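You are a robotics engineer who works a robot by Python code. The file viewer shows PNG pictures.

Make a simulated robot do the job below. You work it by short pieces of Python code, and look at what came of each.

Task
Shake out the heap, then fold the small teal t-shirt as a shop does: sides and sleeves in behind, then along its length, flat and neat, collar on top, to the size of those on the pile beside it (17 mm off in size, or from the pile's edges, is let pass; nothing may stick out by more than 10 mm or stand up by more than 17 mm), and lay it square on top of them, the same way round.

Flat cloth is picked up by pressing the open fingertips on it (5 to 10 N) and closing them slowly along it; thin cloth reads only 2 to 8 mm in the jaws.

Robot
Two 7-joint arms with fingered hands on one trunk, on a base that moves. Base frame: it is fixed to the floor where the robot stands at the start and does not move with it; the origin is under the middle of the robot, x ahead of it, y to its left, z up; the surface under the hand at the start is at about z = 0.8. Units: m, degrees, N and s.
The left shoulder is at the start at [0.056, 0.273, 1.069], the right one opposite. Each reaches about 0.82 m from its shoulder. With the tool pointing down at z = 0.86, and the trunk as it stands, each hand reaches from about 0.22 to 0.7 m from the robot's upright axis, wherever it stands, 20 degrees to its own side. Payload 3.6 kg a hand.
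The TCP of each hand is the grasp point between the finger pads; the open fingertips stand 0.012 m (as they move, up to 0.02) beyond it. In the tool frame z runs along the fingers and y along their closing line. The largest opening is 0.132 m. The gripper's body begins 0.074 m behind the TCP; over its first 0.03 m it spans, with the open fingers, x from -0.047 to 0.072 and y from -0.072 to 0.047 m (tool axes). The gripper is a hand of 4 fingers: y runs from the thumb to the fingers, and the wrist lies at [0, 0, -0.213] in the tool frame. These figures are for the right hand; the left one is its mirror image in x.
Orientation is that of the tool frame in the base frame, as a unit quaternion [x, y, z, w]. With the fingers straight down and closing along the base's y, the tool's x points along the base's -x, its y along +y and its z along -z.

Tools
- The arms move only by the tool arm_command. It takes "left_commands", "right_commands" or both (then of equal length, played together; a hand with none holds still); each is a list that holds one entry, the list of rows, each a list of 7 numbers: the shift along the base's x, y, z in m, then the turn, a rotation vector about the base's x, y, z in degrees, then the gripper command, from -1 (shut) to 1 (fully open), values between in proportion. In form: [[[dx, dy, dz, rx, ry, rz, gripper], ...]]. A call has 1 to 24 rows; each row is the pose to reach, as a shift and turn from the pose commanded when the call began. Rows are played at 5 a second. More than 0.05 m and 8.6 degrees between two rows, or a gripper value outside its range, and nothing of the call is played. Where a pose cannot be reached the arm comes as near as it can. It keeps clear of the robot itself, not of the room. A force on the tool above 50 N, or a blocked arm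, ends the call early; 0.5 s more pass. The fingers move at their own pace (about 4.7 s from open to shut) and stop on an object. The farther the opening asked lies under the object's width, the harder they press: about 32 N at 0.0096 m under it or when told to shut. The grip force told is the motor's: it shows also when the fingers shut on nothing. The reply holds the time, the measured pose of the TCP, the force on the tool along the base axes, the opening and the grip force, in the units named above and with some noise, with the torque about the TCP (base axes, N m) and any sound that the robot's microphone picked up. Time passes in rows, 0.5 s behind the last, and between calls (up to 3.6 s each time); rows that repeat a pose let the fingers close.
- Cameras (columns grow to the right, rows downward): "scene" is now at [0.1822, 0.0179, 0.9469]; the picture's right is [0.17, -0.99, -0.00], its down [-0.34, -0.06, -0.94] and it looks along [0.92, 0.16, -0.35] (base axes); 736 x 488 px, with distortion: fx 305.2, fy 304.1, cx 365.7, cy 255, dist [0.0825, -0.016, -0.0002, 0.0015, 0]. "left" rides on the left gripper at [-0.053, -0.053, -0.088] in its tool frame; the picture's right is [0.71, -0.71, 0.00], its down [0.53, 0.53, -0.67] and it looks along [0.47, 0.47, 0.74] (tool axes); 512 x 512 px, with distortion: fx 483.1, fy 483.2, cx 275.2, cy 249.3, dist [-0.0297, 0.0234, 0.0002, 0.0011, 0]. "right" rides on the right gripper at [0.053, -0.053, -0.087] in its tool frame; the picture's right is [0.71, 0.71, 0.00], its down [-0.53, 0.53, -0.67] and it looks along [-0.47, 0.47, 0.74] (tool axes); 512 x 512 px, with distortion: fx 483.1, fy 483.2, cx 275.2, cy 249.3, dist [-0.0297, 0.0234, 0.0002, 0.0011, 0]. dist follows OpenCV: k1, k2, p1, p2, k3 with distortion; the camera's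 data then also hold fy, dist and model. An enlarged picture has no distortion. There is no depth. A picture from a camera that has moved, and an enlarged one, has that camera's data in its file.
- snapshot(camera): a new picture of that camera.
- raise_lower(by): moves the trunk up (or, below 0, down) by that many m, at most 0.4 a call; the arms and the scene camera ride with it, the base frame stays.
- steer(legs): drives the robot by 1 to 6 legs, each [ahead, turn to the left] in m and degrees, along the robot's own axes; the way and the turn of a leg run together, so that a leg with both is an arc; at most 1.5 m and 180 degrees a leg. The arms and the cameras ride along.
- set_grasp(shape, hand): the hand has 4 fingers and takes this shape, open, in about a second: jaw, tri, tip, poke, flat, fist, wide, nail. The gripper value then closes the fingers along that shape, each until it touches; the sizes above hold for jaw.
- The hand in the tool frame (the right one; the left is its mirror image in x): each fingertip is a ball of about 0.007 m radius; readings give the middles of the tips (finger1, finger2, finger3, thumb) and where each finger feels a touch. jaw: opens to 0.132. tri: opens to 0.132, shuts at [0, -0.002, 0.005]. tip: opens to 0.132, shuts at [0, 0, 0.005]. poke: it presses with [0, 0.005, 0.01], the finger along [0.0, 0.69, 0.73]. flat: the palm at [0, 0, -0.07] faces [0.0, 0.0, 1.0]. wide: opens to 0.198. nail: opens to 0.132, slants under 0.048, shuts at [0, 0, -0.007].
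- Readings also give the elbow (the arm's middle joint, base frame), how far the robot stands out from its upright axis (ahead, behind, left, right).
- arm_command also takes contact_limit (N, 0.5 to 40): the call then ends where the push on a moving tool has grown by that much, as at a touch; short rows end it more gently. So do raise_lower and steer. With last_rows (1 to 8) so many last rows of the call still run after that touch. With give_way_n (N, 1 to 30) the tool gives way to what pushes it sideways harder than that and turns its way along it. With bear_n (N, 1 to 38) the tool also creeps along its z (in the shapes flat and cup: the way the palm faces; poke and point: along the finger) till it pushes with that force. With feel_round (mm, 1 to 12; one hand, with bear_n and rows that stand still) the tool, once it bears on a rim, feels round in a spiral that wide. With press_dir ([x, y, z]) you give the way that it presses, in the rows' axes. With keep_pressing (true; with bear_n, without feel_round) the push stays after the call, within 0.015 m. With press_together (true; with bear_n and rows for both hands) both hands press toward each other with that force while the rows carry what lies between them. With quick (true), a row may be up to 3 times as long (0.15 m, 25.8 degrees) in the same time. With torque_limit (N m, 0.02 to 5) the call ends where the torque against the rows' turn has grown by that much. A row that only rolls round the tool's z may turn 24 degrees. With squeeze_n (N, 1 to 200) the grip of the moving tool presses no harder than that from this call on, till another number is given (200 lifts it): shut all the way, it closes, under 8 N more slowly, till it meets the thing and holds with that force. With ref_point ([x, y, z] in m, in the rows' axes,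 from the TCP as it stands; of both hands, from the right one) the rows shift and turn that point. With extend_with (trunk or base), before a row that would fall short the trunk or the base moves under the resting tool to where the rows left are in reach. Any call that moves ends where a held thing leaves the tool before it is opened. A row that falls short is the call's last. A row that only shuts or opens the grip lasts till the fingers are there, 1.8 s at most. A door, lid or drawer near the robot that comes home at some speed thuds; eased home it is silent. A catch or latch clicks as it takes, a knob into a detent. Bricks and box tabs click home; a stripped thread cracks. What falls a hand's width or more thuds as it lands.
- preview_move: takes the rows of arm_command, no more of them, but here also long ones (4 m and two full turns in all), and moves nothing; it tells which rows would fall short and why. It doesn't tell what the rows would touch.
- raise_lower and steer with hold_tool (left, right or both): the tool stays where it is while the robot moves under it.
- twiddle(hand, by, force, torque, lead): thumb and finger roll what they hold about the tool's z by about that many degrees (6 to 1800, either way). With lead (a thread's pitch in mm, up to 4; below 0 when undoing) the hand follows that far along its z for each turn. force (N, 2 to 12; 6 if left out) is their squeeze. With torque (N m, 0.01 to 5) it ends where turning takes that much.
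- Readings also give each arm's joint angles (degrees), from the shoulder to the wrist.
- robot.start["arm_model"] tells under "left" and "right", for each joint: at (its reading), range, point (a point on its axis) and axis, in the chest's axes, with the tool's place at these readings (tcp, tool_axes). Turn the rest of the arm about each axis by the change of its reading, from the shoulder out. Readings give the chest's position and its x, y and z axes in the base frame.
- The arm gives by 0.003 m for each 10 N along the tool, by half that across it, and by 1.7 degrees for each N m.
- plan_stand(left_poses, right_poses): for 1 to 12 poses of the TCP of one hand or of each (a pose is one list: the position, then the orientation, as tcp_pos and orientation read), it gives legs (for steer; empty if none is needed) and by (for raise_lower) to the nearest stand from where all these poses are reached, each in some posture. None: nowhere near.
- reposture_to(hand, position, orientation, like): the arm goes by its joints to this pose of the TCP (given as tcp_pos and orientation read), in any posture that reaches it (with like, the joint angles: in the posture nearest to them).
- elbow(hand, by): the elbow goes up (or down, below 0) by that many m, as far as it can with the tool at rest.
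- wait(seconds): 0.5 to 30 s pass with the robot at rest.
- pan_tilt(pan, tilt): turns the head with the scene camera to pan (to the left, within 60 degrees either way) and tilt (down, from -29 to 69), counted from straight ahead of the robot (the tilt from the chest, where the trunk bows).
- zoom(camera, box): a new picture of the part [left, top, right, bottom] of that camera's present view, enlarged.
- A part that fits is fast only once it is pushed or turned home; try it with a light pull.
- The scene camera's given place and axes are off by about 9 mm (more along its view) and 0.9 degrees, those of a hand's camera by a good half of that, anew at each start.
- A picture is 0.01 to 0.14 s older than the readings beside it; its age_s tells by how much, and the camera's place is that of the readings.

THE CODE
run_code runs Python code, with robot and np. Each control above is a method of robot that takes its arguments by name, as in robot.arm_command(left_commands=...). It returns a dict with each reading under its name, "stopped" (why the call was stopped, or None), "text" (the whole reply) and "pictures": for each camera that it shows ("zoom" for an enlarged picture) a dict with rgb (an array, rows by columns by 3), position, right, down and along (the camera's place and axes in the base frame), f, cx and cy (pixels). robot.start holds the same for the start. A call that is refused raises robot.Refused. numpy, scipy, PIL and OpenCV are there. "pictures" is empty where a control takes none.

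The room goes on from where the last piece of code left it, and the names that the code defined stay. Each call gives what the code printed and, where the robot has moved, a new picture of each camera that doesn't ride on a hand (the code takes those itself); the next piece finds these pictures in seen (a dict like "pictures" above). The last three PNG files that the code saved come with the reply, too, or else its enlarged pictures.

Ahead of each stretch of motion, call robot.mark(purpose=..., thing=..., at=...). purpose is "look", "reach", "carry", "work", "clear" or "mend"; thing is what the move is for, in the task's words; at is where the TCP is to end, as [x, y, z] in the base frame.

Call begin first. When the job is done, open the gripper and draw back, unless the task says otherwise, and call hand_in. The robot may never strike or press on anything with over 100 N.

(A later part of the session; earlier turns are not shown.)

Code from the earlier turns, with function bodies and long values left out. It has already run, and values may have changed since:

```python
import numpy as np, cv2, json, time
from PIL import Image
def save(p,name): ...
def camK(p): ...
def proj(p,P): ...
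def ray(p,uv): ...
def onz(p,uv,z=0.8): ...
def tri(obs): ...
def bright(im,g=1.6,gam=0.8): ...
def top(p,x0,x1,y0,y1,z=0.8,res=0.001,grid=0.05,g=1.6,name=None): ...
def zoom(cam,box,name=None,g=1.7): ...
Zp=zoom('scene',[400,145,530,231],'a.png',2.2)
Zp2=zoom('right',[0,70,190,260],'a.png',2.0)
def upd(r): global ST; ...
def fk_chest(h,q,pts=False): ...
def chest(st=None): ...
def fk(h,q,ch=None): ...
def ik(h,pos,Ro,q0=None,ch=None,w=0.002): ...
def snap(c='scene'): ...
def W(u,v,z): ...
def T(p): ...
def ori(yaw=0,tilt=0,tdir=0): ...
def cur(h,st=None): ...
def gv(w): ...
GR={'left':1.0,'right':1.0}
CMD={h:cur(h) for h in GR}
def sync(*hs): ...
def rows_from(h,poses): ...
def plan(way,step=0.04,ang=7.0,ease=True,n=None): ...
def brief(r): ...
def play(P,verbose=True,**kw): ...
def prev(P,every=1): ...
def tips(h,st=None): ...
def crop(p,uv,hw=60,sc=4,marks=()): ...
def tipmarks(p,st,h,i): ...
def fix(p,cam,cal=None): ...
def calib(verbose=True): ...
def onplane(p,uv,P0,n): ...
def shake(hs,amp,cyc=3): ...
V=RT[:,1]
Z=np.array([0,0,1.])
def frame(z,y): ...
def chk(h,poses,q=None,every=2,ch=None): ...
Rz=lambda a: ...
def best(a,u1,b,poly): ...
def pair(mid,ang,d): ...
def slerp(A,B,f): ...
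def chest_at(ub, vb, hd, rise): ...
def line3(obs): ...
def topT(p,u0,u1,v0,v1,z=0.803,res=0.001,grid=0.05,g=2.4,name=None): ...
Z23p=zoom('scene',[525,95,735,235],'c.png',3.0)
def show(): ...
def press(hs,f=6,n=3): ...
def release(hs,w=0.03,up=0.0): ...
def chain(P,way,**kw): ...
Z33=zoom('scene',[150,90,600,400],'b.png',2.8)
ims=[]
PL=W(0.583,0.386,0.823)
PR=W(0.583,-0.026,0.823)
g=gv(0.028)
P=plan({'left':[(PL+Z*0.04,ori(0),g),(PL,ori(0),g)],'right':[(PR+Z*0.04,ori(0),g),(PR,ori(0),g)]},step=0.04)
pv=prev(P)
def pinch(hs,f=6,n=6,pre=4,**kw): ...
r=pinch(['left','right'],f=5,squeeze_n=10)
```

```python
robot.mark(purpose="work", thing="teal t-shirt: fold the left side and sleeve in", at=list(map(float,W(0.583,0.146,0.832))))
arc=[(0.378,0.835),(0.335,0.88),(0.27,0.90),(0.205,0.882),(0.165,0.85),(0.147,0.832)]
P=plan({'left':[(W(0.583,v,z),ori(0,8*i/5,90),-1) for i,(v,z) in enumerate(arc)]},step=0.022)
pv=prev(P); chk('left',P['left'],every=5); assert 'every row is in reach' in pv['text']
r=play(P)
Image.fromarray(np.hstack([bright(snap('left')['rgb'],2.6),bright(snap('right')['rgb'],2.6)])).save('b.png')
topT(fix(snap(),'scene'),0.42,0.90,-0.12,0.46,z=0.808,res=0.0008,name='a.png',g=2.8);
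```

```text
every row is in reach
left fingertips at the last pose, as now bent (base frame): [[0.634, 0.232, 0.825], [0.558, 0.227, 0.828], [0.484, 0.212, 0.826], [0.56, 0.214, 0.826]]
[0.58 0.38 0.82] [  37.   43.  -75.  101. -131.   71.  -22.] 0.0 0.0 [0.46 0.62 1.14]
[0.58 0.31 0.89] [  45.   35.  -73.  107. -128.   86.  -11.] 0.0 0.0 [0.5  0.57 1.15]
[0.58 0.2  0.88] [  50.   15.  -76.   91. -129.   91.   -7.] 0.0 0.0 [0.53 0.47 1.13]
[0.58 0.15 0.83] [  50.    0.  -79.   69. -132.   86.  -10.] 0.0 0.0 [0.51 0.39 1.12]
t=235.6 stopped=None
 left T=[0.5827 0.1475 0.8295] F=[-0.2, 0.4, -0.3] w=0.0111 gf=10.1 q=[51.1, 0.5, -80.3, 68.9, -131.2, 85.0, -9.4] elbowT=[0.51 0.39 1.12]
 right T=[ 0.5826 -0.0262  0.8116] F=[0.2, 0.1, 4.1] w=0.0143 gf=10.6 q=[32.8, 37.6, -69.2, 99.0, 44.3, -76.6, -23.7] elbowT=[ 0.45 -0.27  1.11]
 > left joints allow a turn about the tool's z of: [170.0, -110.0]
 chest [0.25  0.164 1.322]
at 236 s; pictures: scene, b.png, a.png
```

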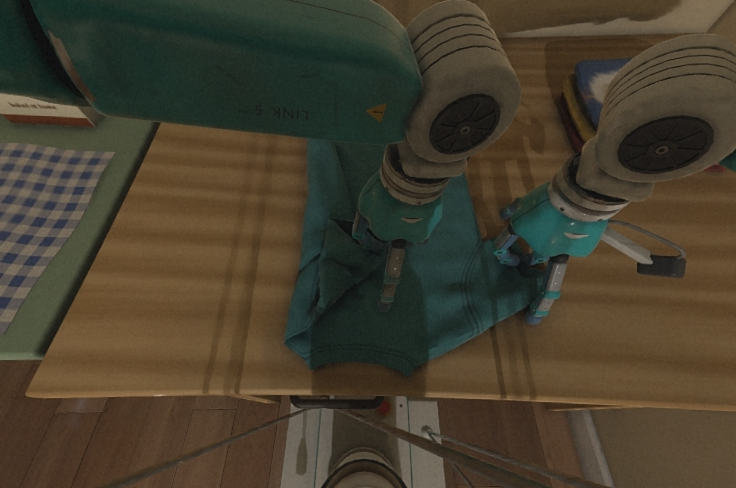

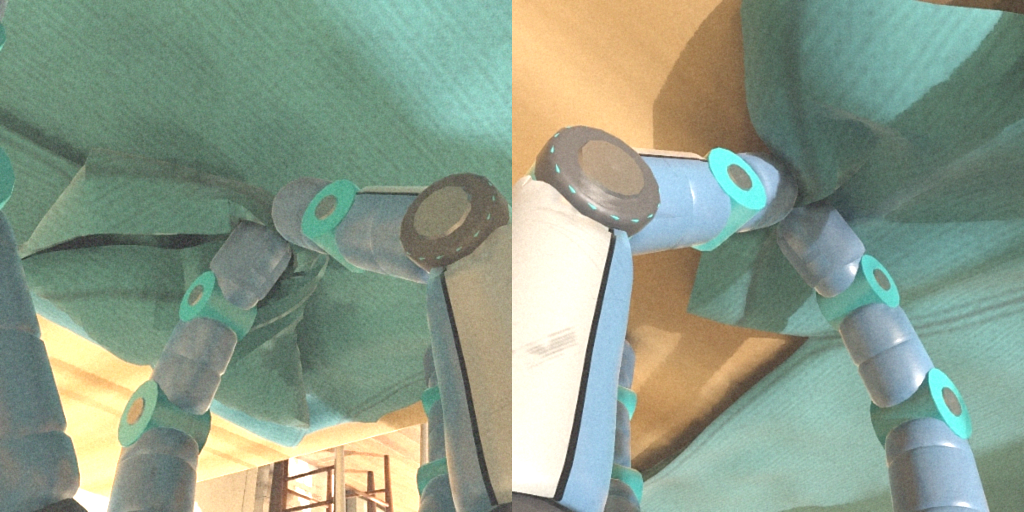

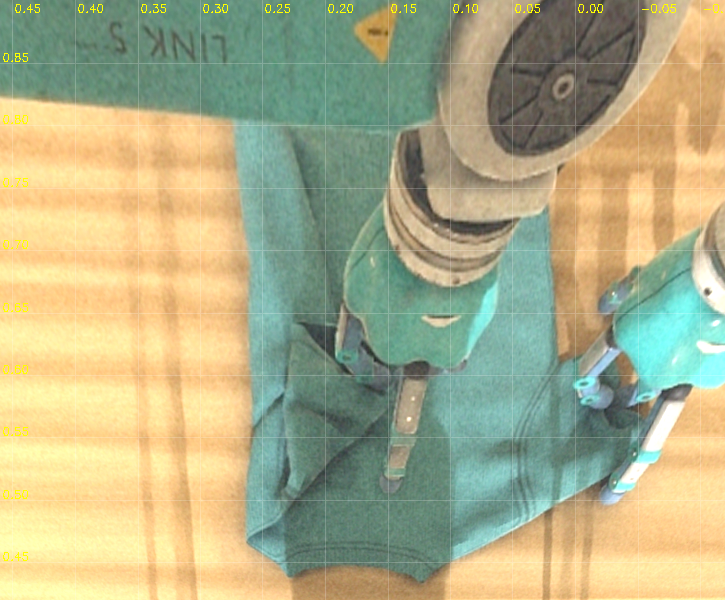

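```python
robot.mark(purpose="clear", thing="left sleeve of the teal t-shirt", at=list(map(float,W(0.68,0.36,0.97))))
g=gv(0.028); p,Rq=CMD['left']
P={'left':[(p,Rq,g),(p+W(0,-0.008,0.002),Rq,g)]}
P=chain(P,{'left':[(p+W(0,-0.025,0.02),Rq,g),(p+W(0.01,-0.01,0.08),Rq,g),(W(0.68,0.37,0.97),ori(0),g)]},step=0.035)
r=play(P)
S35=snap(); Z35=zoom('scene',[220,90,520,390],'b.png',2.8)
topT(fix(Z35,'scene'),0.42,0.90,-0.12,0.36,z=0.810,res=0.0006,name='a.png',g=2.8);
```

```text
t=239.8 stopped=None
 left T=[0.6801 0.3707 0.9677] F=[-0.4, 0.1, -0.1] w=0.0290 gf=0.1 q=[51.2, 44.3, -60.5, 100.7, -114.3, 88.5, -28.7] elbowT=[0.52 0.61 1.2 ]
 right T=[ 0.5826 -0.0261  0.8116] F=[0.3, 0.0, 4.1] w=0.0143 gf=10.6 q=[32.8, 37.7, -69.2, 99.1, 44.3, -76.7, -23.6] elbowT=[ 0.45 -0.27  1.11]
 > left joints allow a turn about the tool's z of: [150.0, -220.0]
 chest [0.25  0.165 1.321]
at 240 s; pictures: scene, b.png, a.png
```

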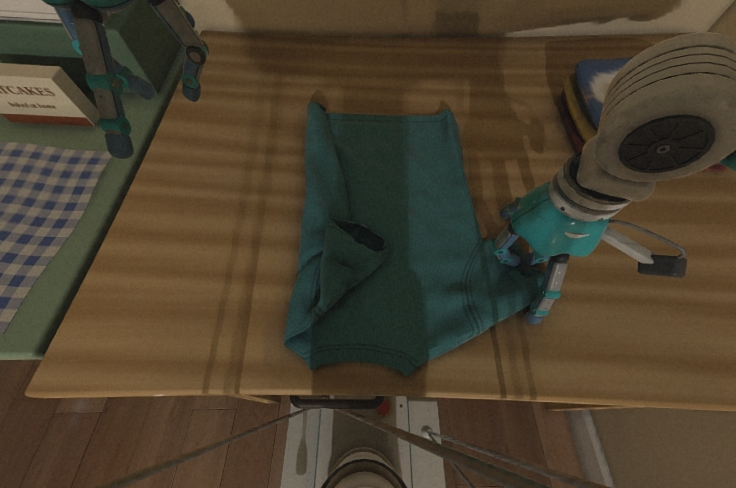

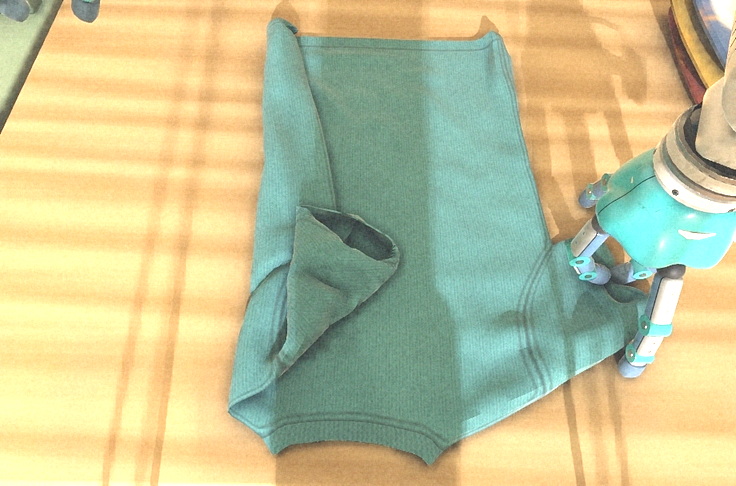

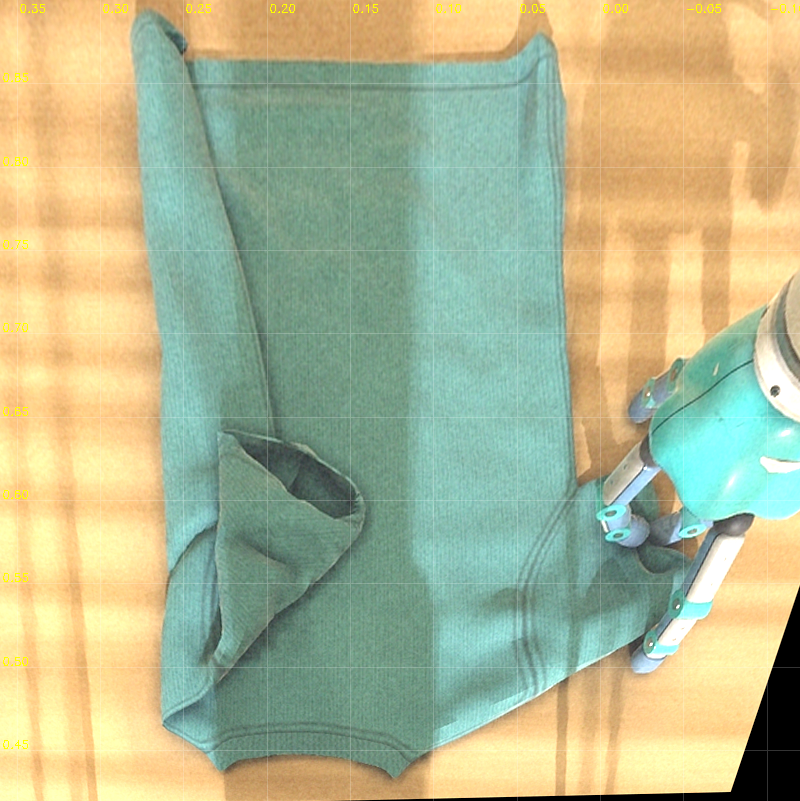

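```python
Z35b=zoom('scene',[275,205,425,365],'a.png',3.4)
L35=snap('left'); Image.fromarray(bright(L35['rgb'],2.6)).save('b.png')
Z35c=zoom('scene',[285,90,375,170],'c.png',3.2)
```

```text
at 240 s; pictures: a.png, b.png, c.png
```

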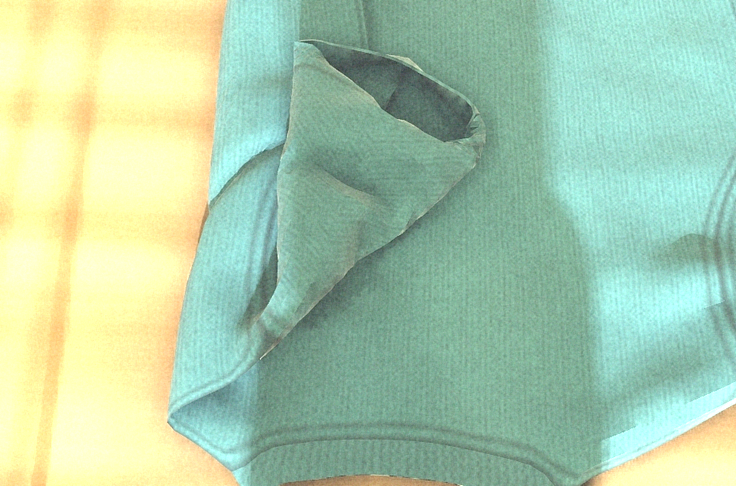

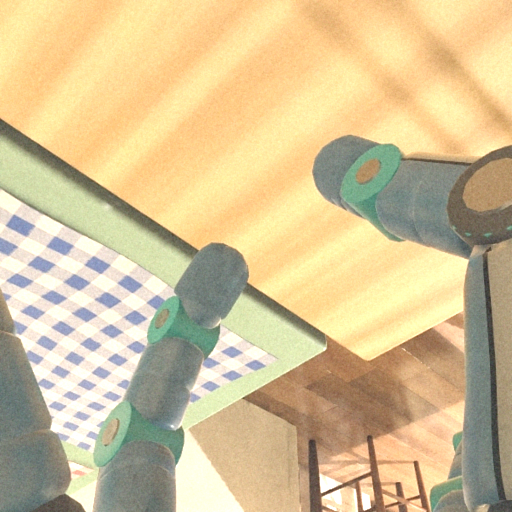

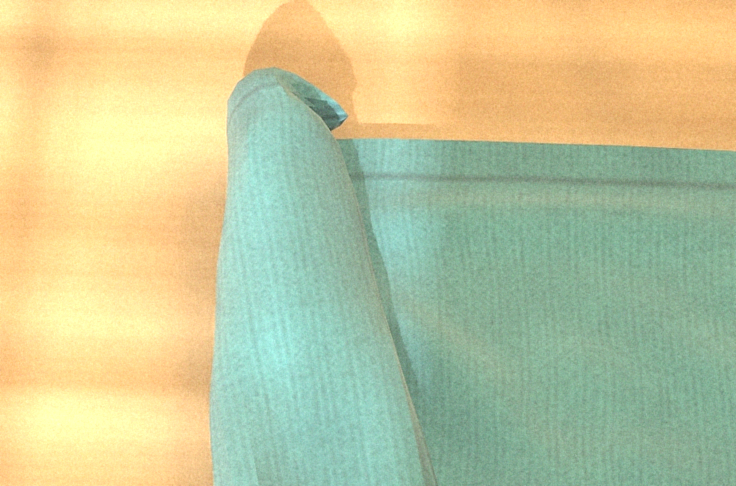

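```python
robot.mark(purpose="mend", thing="twisted left sleeve of the teal t-shirt", at=list(map(float,W(0.60,0.19,0.83))))
P=plan({'left':[(W(0.605,0.20,0.90),ori(70),gv(0.028))]},step=0.035,ang=8)
pv=prev(P); r=play(P)
L36=snap('left'); Image.fromarray(cv2.resize(bright(L36['rgb'],2.6),None,fx=1.6,fy=1.6,interpolation=cv2.INTER_CUBIC)).save('a.png')
Z36=zoom('left',[130,0,430,300],'b.png',2.8)
```

```text
every row is in reach
left fingertips at the last pose, as now bent (base frame): [[0.595, 0.37, 0.905], [0.554, 0.282, 0.893], [0.553, 0.183, 0.907], [0.594, 0.272, 0.892]]
t=242.1 stopped=None
 left T=[0.6053 0.2005 0.898 ] F=[-0.4, 0.0, 0.0] w=0.0290 gf=0.1 q=[41.7, 13.6, -61.0, 92.0, -136.9, 96.6, 52.1] elbowT=[0.5  0.47 1.1 ]
 right T=[ 0.5826 -0.0262  0.8116] F=[0.2, 0.0, 4.0] w=0.0143 gf=10.1 q=[32.8, 37.7, -69.1, 99.2, 44.3, -76.8, -23.6] elbowT=[ 0.45 -0.27  1.11]
 > left joints allow a turn about the tool's z of: [240.0, -140.0]
 chest [0.25  0.164 1.32 ]
at 242 s; pictures: scene, a.png, b.png
```

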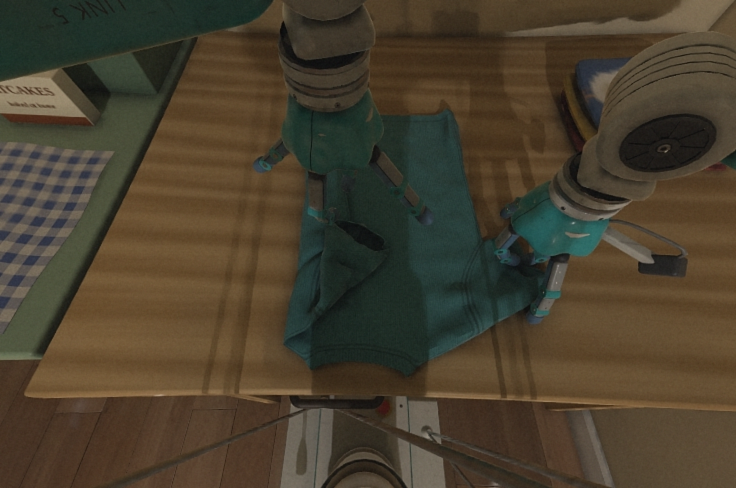

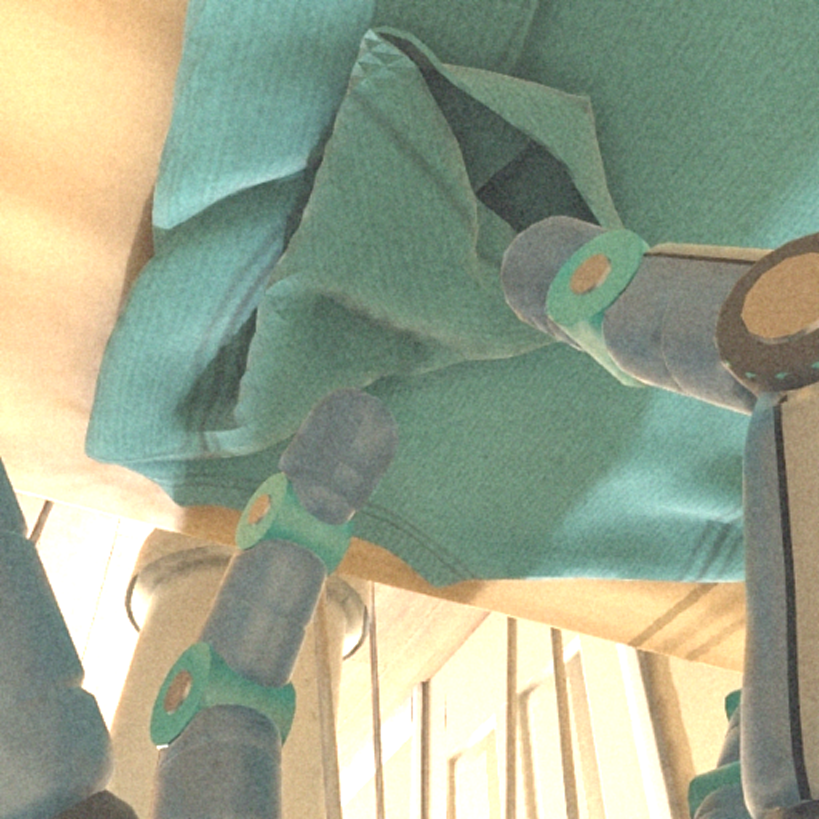

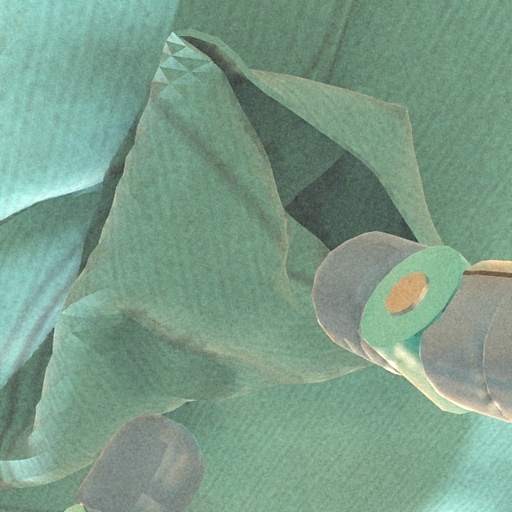

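```python
a=fix(Z35b,'scene'); b=fix(Z36,'left'); b2=fix(L36,'left')
for n,u1,u2 in[('top corner',(298,43),(175,35)),('low corner',(412,60),(405,105)),('edge kink',(385,110),(287,208)),('bump',(305,165),(110,300)),('flap crease',(283,147),(100,185)),('seam in',(402,72),(343,152))]:
    X,e=tri([(a,u1),(b,u2)]); print(n,T(X).round(4),np.round(e,4))
for n,u1,u2 in[('fold at shoulder',(168,420),(86/1.6,456/1.6)),('crease at fold',(208,205),(155/1.6,228/1.6)),('shoulder pt',(262,358),(215/1.6,450/1.6))]:
    X,e=tri([(a,u1),(b2,u2)]); print(n,T(X).round(4),np.round(e,4))
```

```text
top corner [0.6253 0.2244 0.8302] [0. 0.]
low corner [0.6279 0.1751 0.8146] [0.0009 0.0009]
edge kink [0.5988 0.1869 0.818 ] [0.0016 0.0016]
bump [0.566  0.217  0.8279] [0.0001 0.0001]
flap crease [0.583  0.2282 0.8121] [0.001 0.001]
seam in [0.6164 0.1814 0.8207] [0.0031 0.0031]
fold at shoulder [0.4644 0.2602 0.8156] [0.0006 0.0006]
crease at fold [0.5539 0.2569 0.8128] [0.0011 0.0011]
shoulder pt [0.4879 0.2255 0.819 ] [0.0024 0.0024]
at 242 s; pictures: none, as the robot has not moved
```

```python
PC=W(0.611,0.217,0.832); g=gv(0.026)
robot.mark(purpose="mend", thing="twisted left sleeve of the teal t-shirt", at=list(map(float,PC)))
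pR=CMD['right'][0]; gR=gv(0.028)
P={'left':[(CMD['left'][0],ori(63),g),(CMD['left'][0]+W(0,0.003,0),ori(56),g)],'right':[(pR+Z*0.006,ori(0),gR),(pR+Z*0.010,ori(0),gR)]}
P=chain(P,{'left':[(PC+W(0,0.008,0.03),ori(12,10,-90),g),(PC,ori(8,10,-90),g)],'right':[(pR+W(0,-0.01,0.06),ori(0),gR),(W(0.55,-0.10,0.90),ori(10),gR)]},step=0.025,ang=8)
P['left']+=[(PC,ori(8,10,-90),-1.0)]*2; P['right']+=P['right'][-1:]*2
r=play(P,squeeze_n=15); print(r['left_fingertips'])
Image.fromarray(np.hstack([bright(snap('left')['rgb'],2.6),bright(snap('right')['rgb'],2.6)])).save('b.png')
```

```text
t=247.3 stopped=None
 left T=[0.6115 0.2181 0.8297] F=[-0.2, 0.3, 0.0] w=0.0000 gf=15.3 q=[43.3, 22.5, -73.2, 86.9, -128.5, 69.5, -11.4] elbowT=[0.5  0.51 1.12]
 right T=[ 0.5501 -0.1     0.8982] F=[-0.1, 0.3, 0.2] w=0.0271 gf=0.1 q=[32.2, 57.9, -64.9, 121.8, 52.5, -79.9, -31.1] elbowT=[ 0.43 -0.35  1.18]
 > left joints allow a turn about the tool's z of: [180.0, -210.0]
 > right joints allow a turn about the tool's z of: [250.0, -190.0]
 chest [0.25  0.164 1.321]
[[-0.0851, 0.0003, 0.0], [0.0002, 0.0042, 0.0093], [0.084, -0.0002, -0.0001], [0.0, -0.0078, 0.0081]]
at 247 s; pictures: scene, b.png
```

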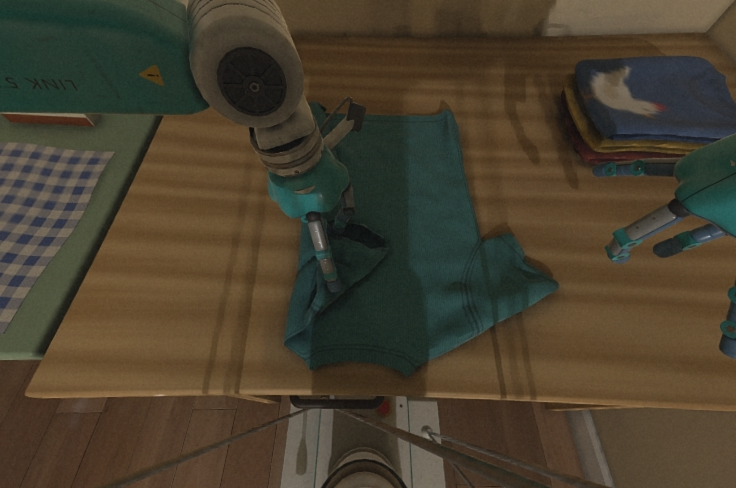

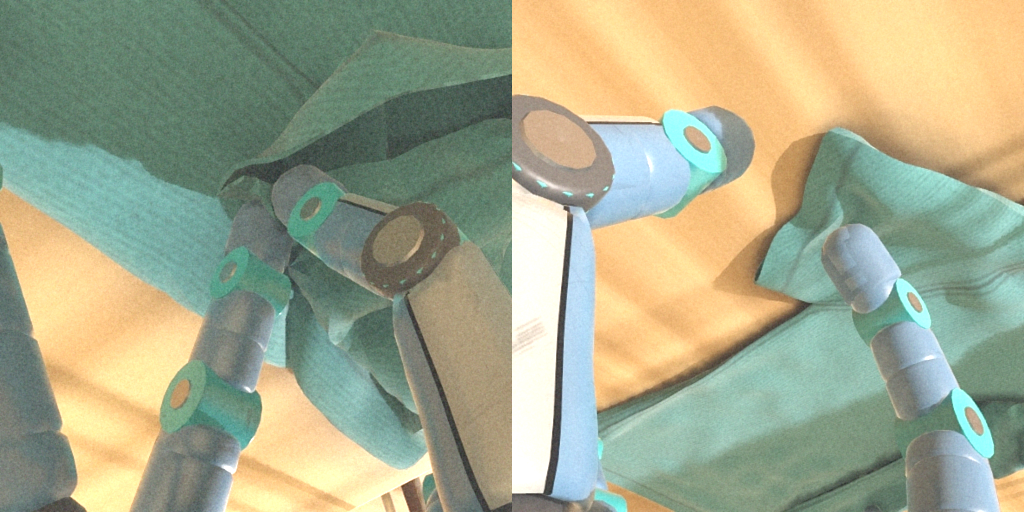

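```python
robot.mark(purpose="mend", thing="left sleeve of the teal t-shirt: lay it flat", at=list(map(float,W(0.55,0.12,0.832))))
P=plan({'left':[(W(0.604,0.205,0.858),ori(0,5,-90),-1),(W(0.585,0.168,0.868),ori(-18),-1),(W(0.562,0.133,0.85),ori(-38,5,60),-1),(W(0.548,0.117,0.832),ori(-48,8,45),-1)]},step=0.018,ang=8)
pv=prev(P); r=play(P)
p,Rq=CMD['left']; g=gv(0.026)
P={'left':[(p,Rq,g),(p+W(-0.003,-0.003,0.002),Rq,g)]}
P=chain(P,{'left':[(p+W(-0.006,-0.008,0.03),Rq,g),(p+W(0.01,0.02,0.09),Rq,g),(W(0.70,0.35,0.97),ori(0),g)]},step=0.04,ang=8)
r=play(P)
S37=snap(); Z37=zoom('scene',[220,90,580,390],'b.png',2.8)
topT(fix(Z37,'scene'),0.42,0.90,-0.12,0.36,z=0.810,res=0.0006,name='a.png',g=2.8);
```

```text
every row is in reach
left fingertips at the last pose, as now bent (base frame): [[0.593, 0.132, 0.829], [0.532, 0.191, 0.821], [0.464, 0.242, 0.83], [0.524, 0.182, 0.82]]
t=249.7 stopped=None
 left T=[0.5478 0.1176 0.83  ] F=[0.0, 0.5, -0.5] w=0.0000 gf=14.7 q=[56.8, -2.0, -92.4, 74.5, -129.1, 79.4, -42.5] elbowT=[0.52 0.37 1.14]
 right T=[ 0.5501 -0.1     0.8982] F=[0.0, 0.1, 0.2] w=0.0271 gf=0.0 q=[32.2, 57.9, -64.9, 121.8, 52.5, -79.9, -31.1] elbowT=[ 0.43 -0.35  1.18]
 > left joints allow a turn about the tool's z of: [140.0, -120.0]
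 chest [0.25  0.164 1.321]
t=253.4 stopped=None
 left T=[0.7    0.3509 0.9674] F=[-0.6, 0.3, -0.4] w=0.0273 gf=0.0 q=[56.6, 41.4, -65.2, 94.8, -111.6, 85.5, -28.5] elbowT=[0.54 0.59 1.22]
 right T=[ 0.5498 -0.1     0.8987] F=[0.2, 0.0, 0.2] w=0.0271 gf=0.1 q=[32.3, 58.0, -64.8, 122.0, 52.6, -80.0, -30.9] elbowT=[ 0.43 -0.35  1.18]
 > left joints allow a turn about the tool's z of: [140.0, -220.0]
 chest [0.25  0.164 1.32 ]
at 253 s; pictures: scene, b.png, a.png
```

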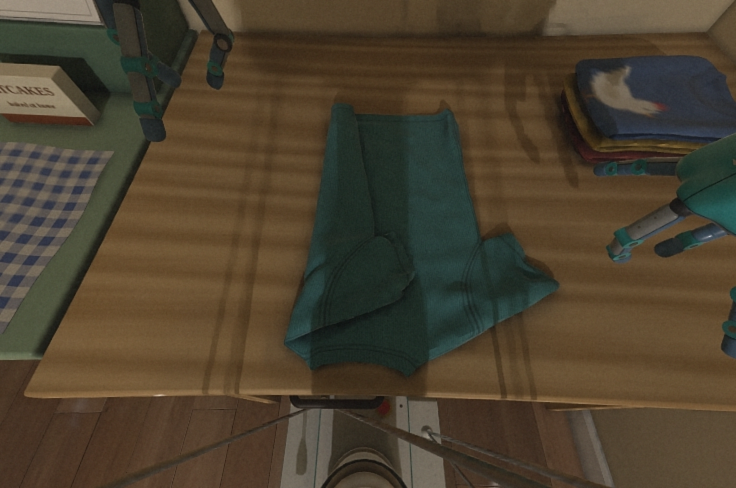

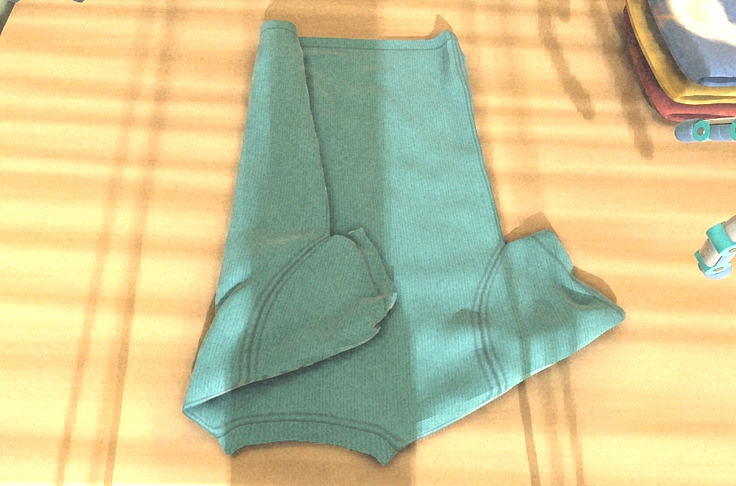

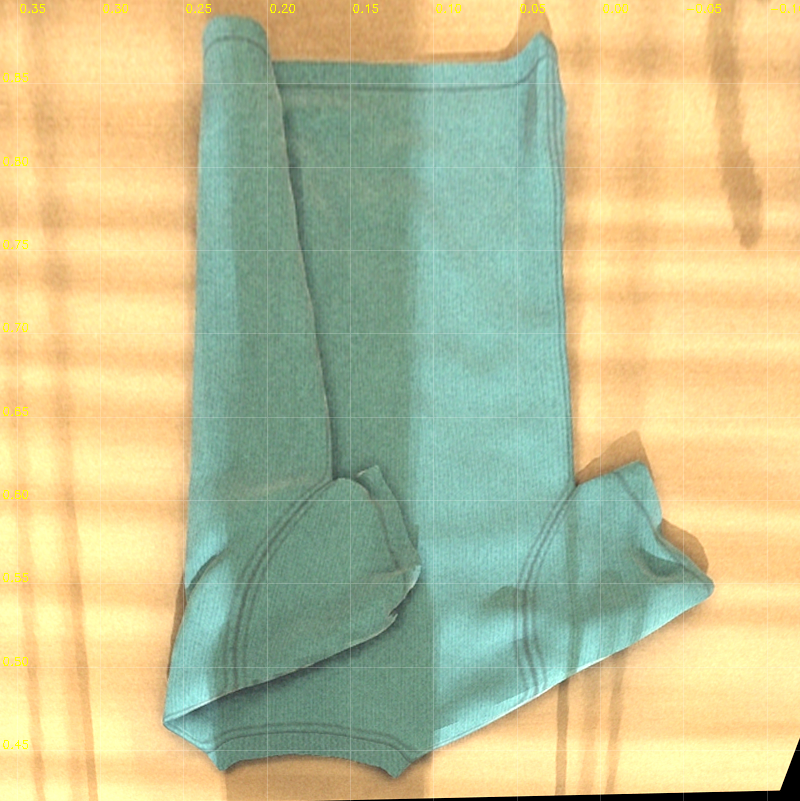

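```python
PR=W(0.5425,-0.045,0.823); g=gv(0.028)
robot.mark(purpose="reach", thing="right sleeve of the teal t-shirt", at=list(map(float,PR)))
P=plan({'right':[(PR+Z*0.035,ori(29),g),(PR,ori(29),g)],'left':[(W(0.665,0.23,0.90),ori(0),gv(0.013)),(W(0.655,0.193,0.85),ori(0),gv(0.013))]},step=0.035,ang=8)
pv=prev(P); assert 'every row is in reach' in pv['text']
r=play(P,verbose=False)
r=pinch(['right'],f=6,squeeze_n=20); print(r['right_fingertips'])
robot.mark(purpose="work", thing="teal t-shirt: stroke the left fold out to the pile's width", at=list(map(float,W(0.657,0.229,0.82))))
P=plan({'left':[(W(0.655,0.193,0.824),ori(0),gv(0.013))]},step=0.012); r=play(P,verbose=False)
p,Rq=CMD['left']; g=GR['left']
seq=[(p,Rq,g)]*3+[(p+W(0.002,0.036,0)*f,Rq,g) for f in np.linspace(0,1,7)[1:]]
r=play({'left':seq},bear_n=2.5)
p,Rq=CMD['left']
P=plan({'left':[(p+Z*0.04,Rq,gv(0.026)),(W(0.72,0.33,0.95),ori(35),gv(0.026))]},step=0.035,ang=8); r=play(P)
S38=snap(); Z38=zoom('scene',[220,90,580,390],'b.png',2.8)
topT(fix(Z38,'scene'),0.42,0.90,-0.12,0.36,z=0.810,res=0.0006,name='a.png',g=2.8);
Image.fromarray(np.hstack([bright(snap('left')['rgb'],2.6),bright(snap('right')['rgb'],2.6)])).save('c.png')
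```

```text
every row is in reach
left fingertips at the last pose, as now bent (base frame): [[0.721, 0.289, 0.857], [0.622, 0.296, 0.843], [0.529, 0.264, 0.857], [0.627, 0.257, 0.842]]
right fingertips at the last pose, as now bent (base frame): [[0.466, -0.032, 0.831], [0.531, 0.042, 0.817], [0.622, 0.082, 0.831], [0.555, 0.009, 0.817]]
t=259.3 stopped=None
 left T=[0.655  0.1943 0.8474] F=[-0.3, 0.2, -0.4] w=0.0122 gf=0.0 q=[54.0, 12.4, -76.0, 71.7, -123.8, 76.5, -19.6] elbowT=[0.54 0.45 1.15]
 right T=[ 0.5424 -0.0444  0.8128] F=[-0.6, 0.1, 6.2] w=0.0132 gf=19.9 q=[32.7, 43.9, -75.5, 107.5, 43.0, -73.8, -45.7] elbowT=[ 0.44 -0.3   1.13]
 > right joints allow a turn about the tool's z of: [270.0, -190.0]
 chest [0.25  0.164 1.32 ]
[[0.0818, -0.0004, 0.0022], [0.0002, 0.0069, 0.0016], [-0.0786, 0.0004, 0.0035], [0.0001, -0.0067, 0.0016]]
t=262.9 stopped=None
 left T=[0.657  0.2297 0.8153] F=[0.0, -0.6, 1.7] w=0.0151 gf=1.1 q=[51.0, 15.7, -77.7, 70.5, -124.5, 71.8, -22.8] elbowT=[0.53 0.47 1.14]
 right T=[ 0.5424 -0.0444  0.8129] F=[-0.2, 0.7, 6.4] w=0.0132 gf=20.1 q=[32.7, 44.0, -75.5, 107.5, 43.0, -73.7, -45.7] elbowT=[ 0.44 -0.3   1.13]
 > left joints allow a turn about the tool's z of: [150.0, -220.0]
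 chest [0.25  0.164 1.32 ]
t=264.9 stopped=None
 left T=[0.7204 0.3305 0.9499] F=[-0.2, 0.3, -0.2] w=0.0246 gf=0.0 q=[56.0, 34.8, -63.3, 85.9, -114.4, 85.7, 2.7] elbowT=[0.54 0.56 1.2 ]
 right T=[ 0.5424 -0.0444  0.8129] F=[-0.2, 0.5, 6.2] w=0.0132 gf=20.1 q=[32.6, 44.0, -75.4, 107.5, 43.0, -73.7, -45.6] elbowT=[ 0.44 -0.3   1.13]
 > left joints allow a turn about the tool's z of: [180.0, -200.0]
 chest [0.25  0.164 1.32 ]
at 265 s; pictures: scene, b.png, a.png, c.png
```

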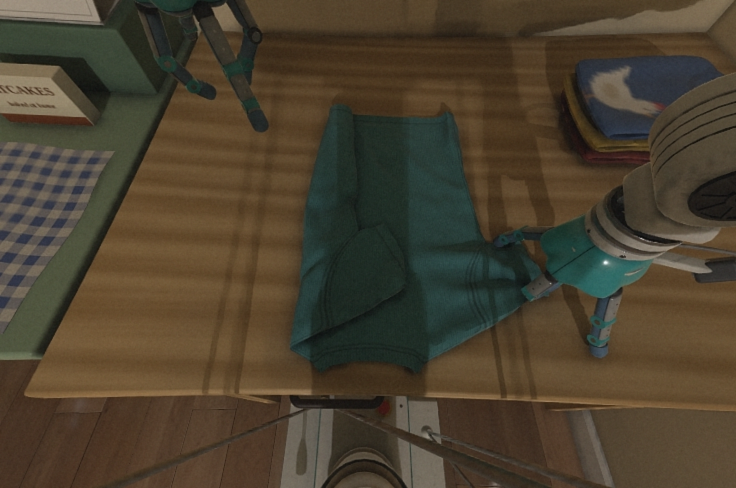

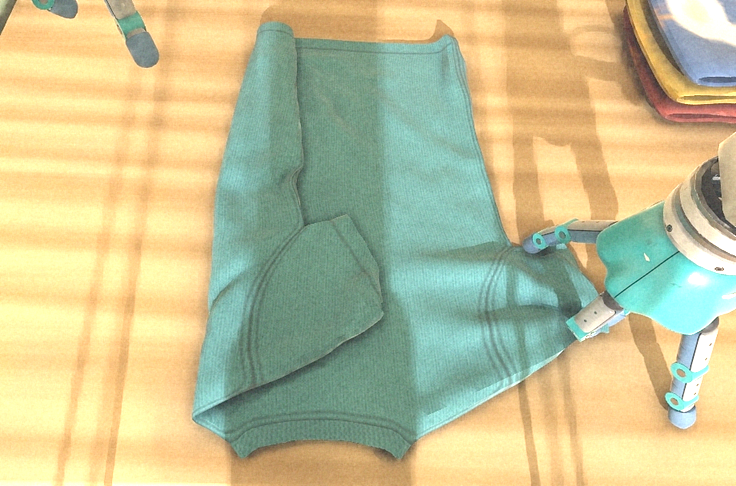

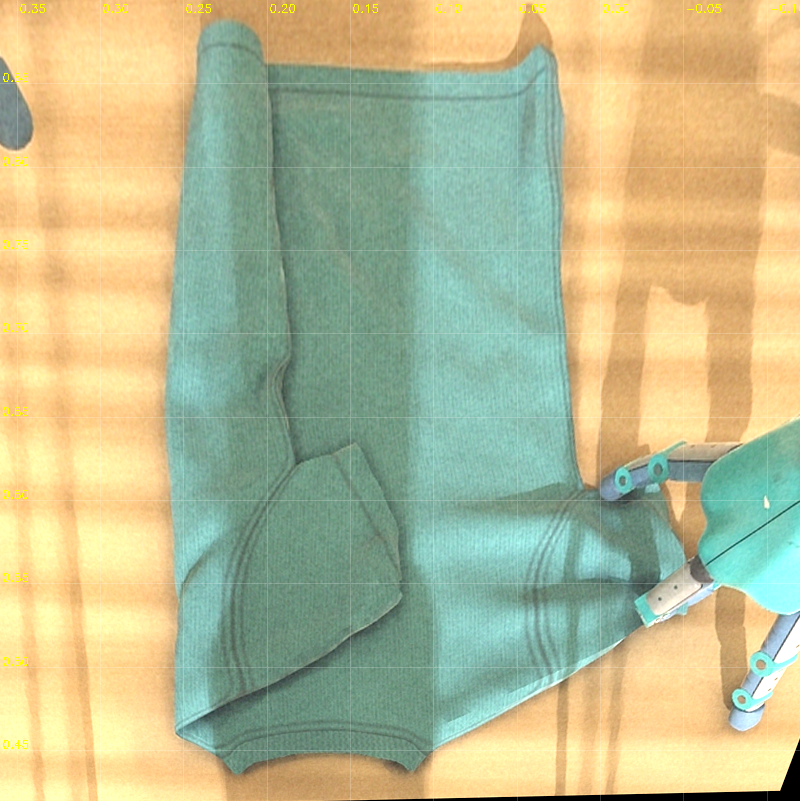

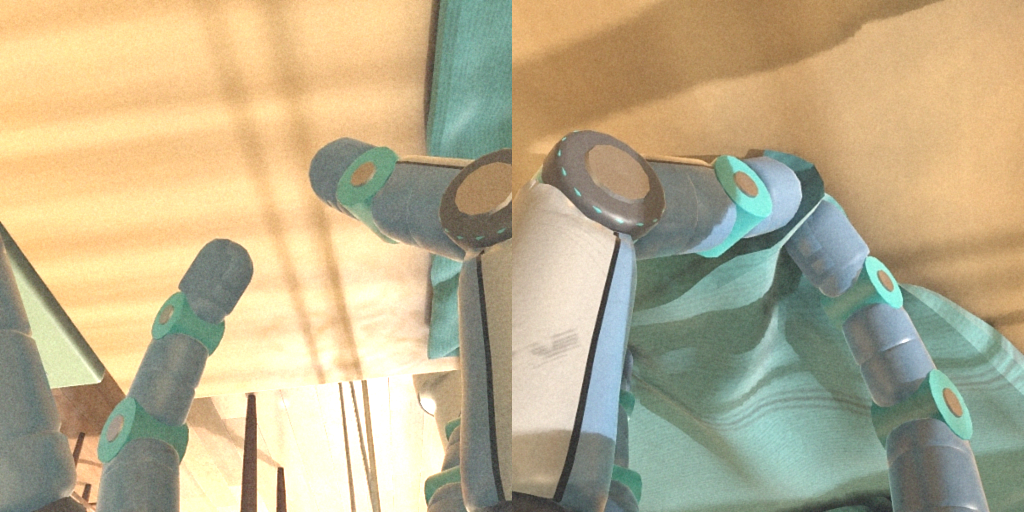

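```python
robot.mark(purpose="work", thing="teal t-shirt: fold the right side and sleeve in", at=list(map(float,W(0.543,0.203,0.838))))
arc=[(-0.037,0.835),(0.005,0.878),(0.075,0.902),(0.14,0.888),(0.183,0.858),(0.202,0.838)]
P=plan({'right':[(W(0.543,v,z),ori(29-58*i/5,20*i/5,-110),-1) for i,(v,z) in enumerate(arc)]},step=0.022,ang=7)
pv=prev(P); chk('right',P['right'],every=5)
if 'every row is in reach' in pv['text']:
    r=play(P)
    Image.fromarray(np.hstack([bright(snap('left')['rgb'],2.6),bright(snap('right')['rgb'],2.6)])).save('b.png')
    topT(fix(snap(),'scene'),0.42,0.90,-0.12,0.46,z=0.810,res=0.0008,name='a.png',g=2.8);
```

```text
right hand would fall short: row 15, 16 (row 15: the arm would meet the robot's body; short by 0.007 m and 3.0 degrees; the last pose is in reach with the trunk moved by -0.05 m; with extend_with the robot looks for a place from which the rows are in reach)
right fingertips at the last pose, as now bent (base frame): [[0.437, 0.298, 0.83], [0.515, 0.275, 0.831], [0.584, 0.241, 0.837], [0.51, 0.263, 0.836]]
[ 0.54 -0.04  0.82] [ 33.  44. -75. 109.  44. -75. -45.] 0.0 0.0 [ 0.45 -0.3   1.13]
[0.54 0.04 0.89] [ 39.  30. -71. 111.  47. -97. -21.] 0.0 0.0 [ 0.49 -0.23  1.12]
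[0.54 0.14 0.89] [  43.    8.  -70.   91.   45. -105.   -2.] 0.0 0.0 [ 0.5  -0.11  1.1 ]
[0.54 0.2  0.84] [  46.  -13.  -70.   54.   40. -100.   13.] 0.0 0.0 [0.47 0.01 1.11]
[0.54 0.2  0.84] [  46.  -13.  -70.   54.   40. -100.   13.] 0.0 0.0 [0.47 0.01 1.11]
at 265 s; pictures: scene
```

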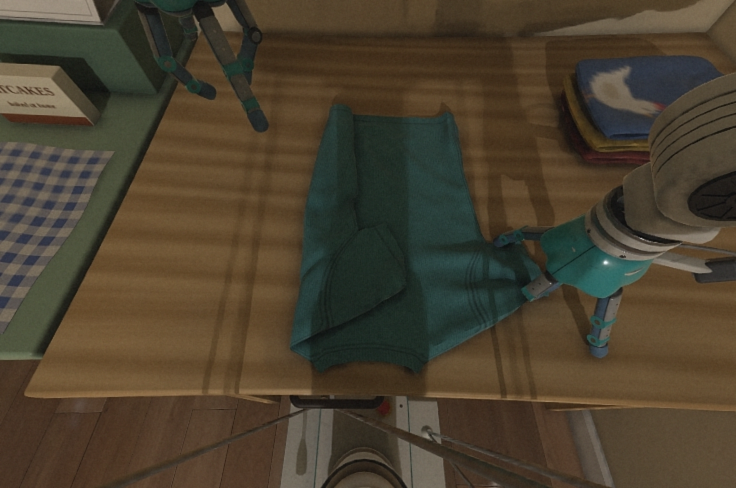

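```python
P=plan({'right':[(W(0.543,v,z),ori(29-58*i/5,9*i/5,-119),-1) for i,(v,z) in enumerate(arc)]},step=0.022,ang=7)
pv=prev(P)
if 'every row is in reach' in pv['text']:
    r=play(P)
    Image.fromarray(np.hstack([bright(snap('left')['rgb'],2.6),bright(snap('right')['rgb'],2.6)])).save('b.png')
    topT(fix(snap(),'scene'),0.42,0.90,-0.12,0.46,z=0.810,res=0.0008,name='a.png',g=2.8);
```

```text
every row is in reach
right fingertips at the last pose, as now bent (base frame): [[0.437, 0.299, 0.834], [0.515, 0.276, 0.833], [0.584, 0.241, 0.833], [0.51, 0.263, 0.835]]
t=268.4 stopped=None
 left T=[0.7202 0.3305 0.9493] F=[-0.3, 0.1, -0.1] w=0.0246 gf=0.1 q=[55.9, 34.8, -63.4, 85.9, -114.5, 85.7, 2.7] elbowT=[0.54 0.56 1.2 ]
 right T=[0.5424 0.2016 0.835 ] F=[0.1, -0.2, 0.2] w=0.0120 gf=19.9 q=[39.7, -5.0, -67.9, 70.2, 36.8, -96.1, 14.4] elbowT=[ 0.47 -0.04  1.09]
 > right joints allow a turn about the tool's z of: [20.0, -200.0]
 chest [0.25  0.164 1.32 ]
at 269 s; pictures: scene, b.png, a.png
```

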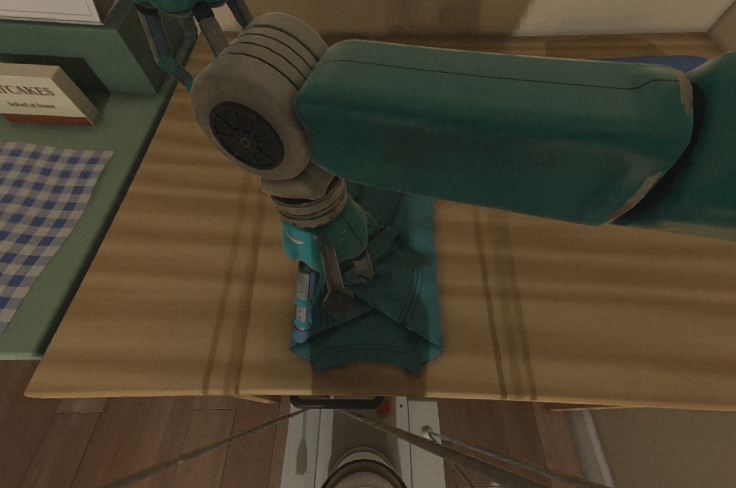

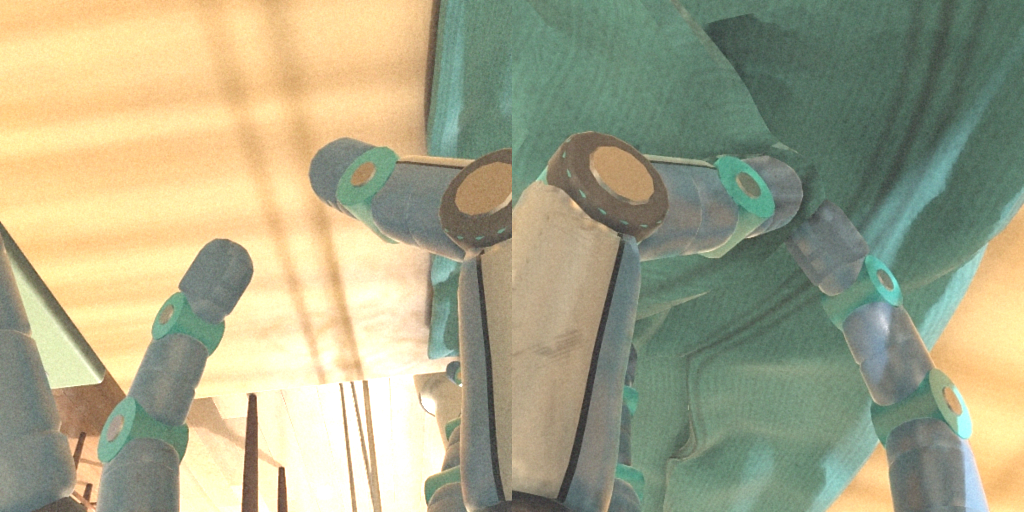

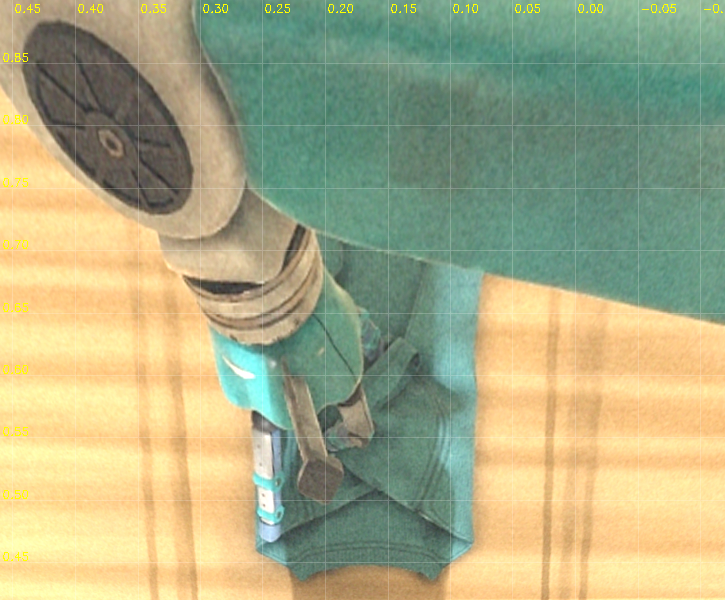

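```python
robot.mark(purpose="clear", thing="right sleeve of the teal t-shirt", at=list(map(float,W(0.72,0.0,0.97))))
g=gv(0.026); p,Rq=CMD['right']
P={'right':[(p,Rq,g),(p+W(0.001,0.002,0.002),Rq,g)]}
P=chain(P,{'right':[(p+W(0.006,0.006,0.03),slerp(Rq,ori(-29),0.6),g),(p+W(0.03,-0.02,0.09),ori(-25),g),(W(0.70,-0.02,0.97),ori(0),g)]},step=0.04,ang=8)
r=play(P)
S40=snap(); Z40=zoom('scene',[220,90,520,390],'b.png',2.8)
topT(fix(Z40,'scene'),0.42,0.90,0.0,0.34,z=0.812,res=0.0005,name='a.png',g=2.8);
Image.fromarray(np.hstack([bright(snap('left')['rgb'],2.6),bright(snap('right')['rgb'],2.6)])).save('c.png')
```

```text
t=272.9 stopped=None
 left T=[0.7204 0.3304 0.9492] F=[-0.3, 0.1, -0.1] w=0.0246 gf=0.0 q=[55.9, 34.8, -63.4, 85.9, -114.5, 85.7, 2.7] elbowT=[0.54 0.56 1.2 ]
 right T=[ 0.6991 -0.0204  0.9677] F=[0.0, 0.2, 0.3] w=0.0248 gf=0.0 q=[46.9, 35.6, -50.4, 94.7, 58.8, -96.5, -33.7] elbowT=[ 0.52 -0.25  1.16]
 > right joints allow a turn about the tool's z of: [220.0, -140.0]
 chest [0.25  0.164 1.32 ]
at 273 s; pictures: scene, b.png, a.png, c.png
```

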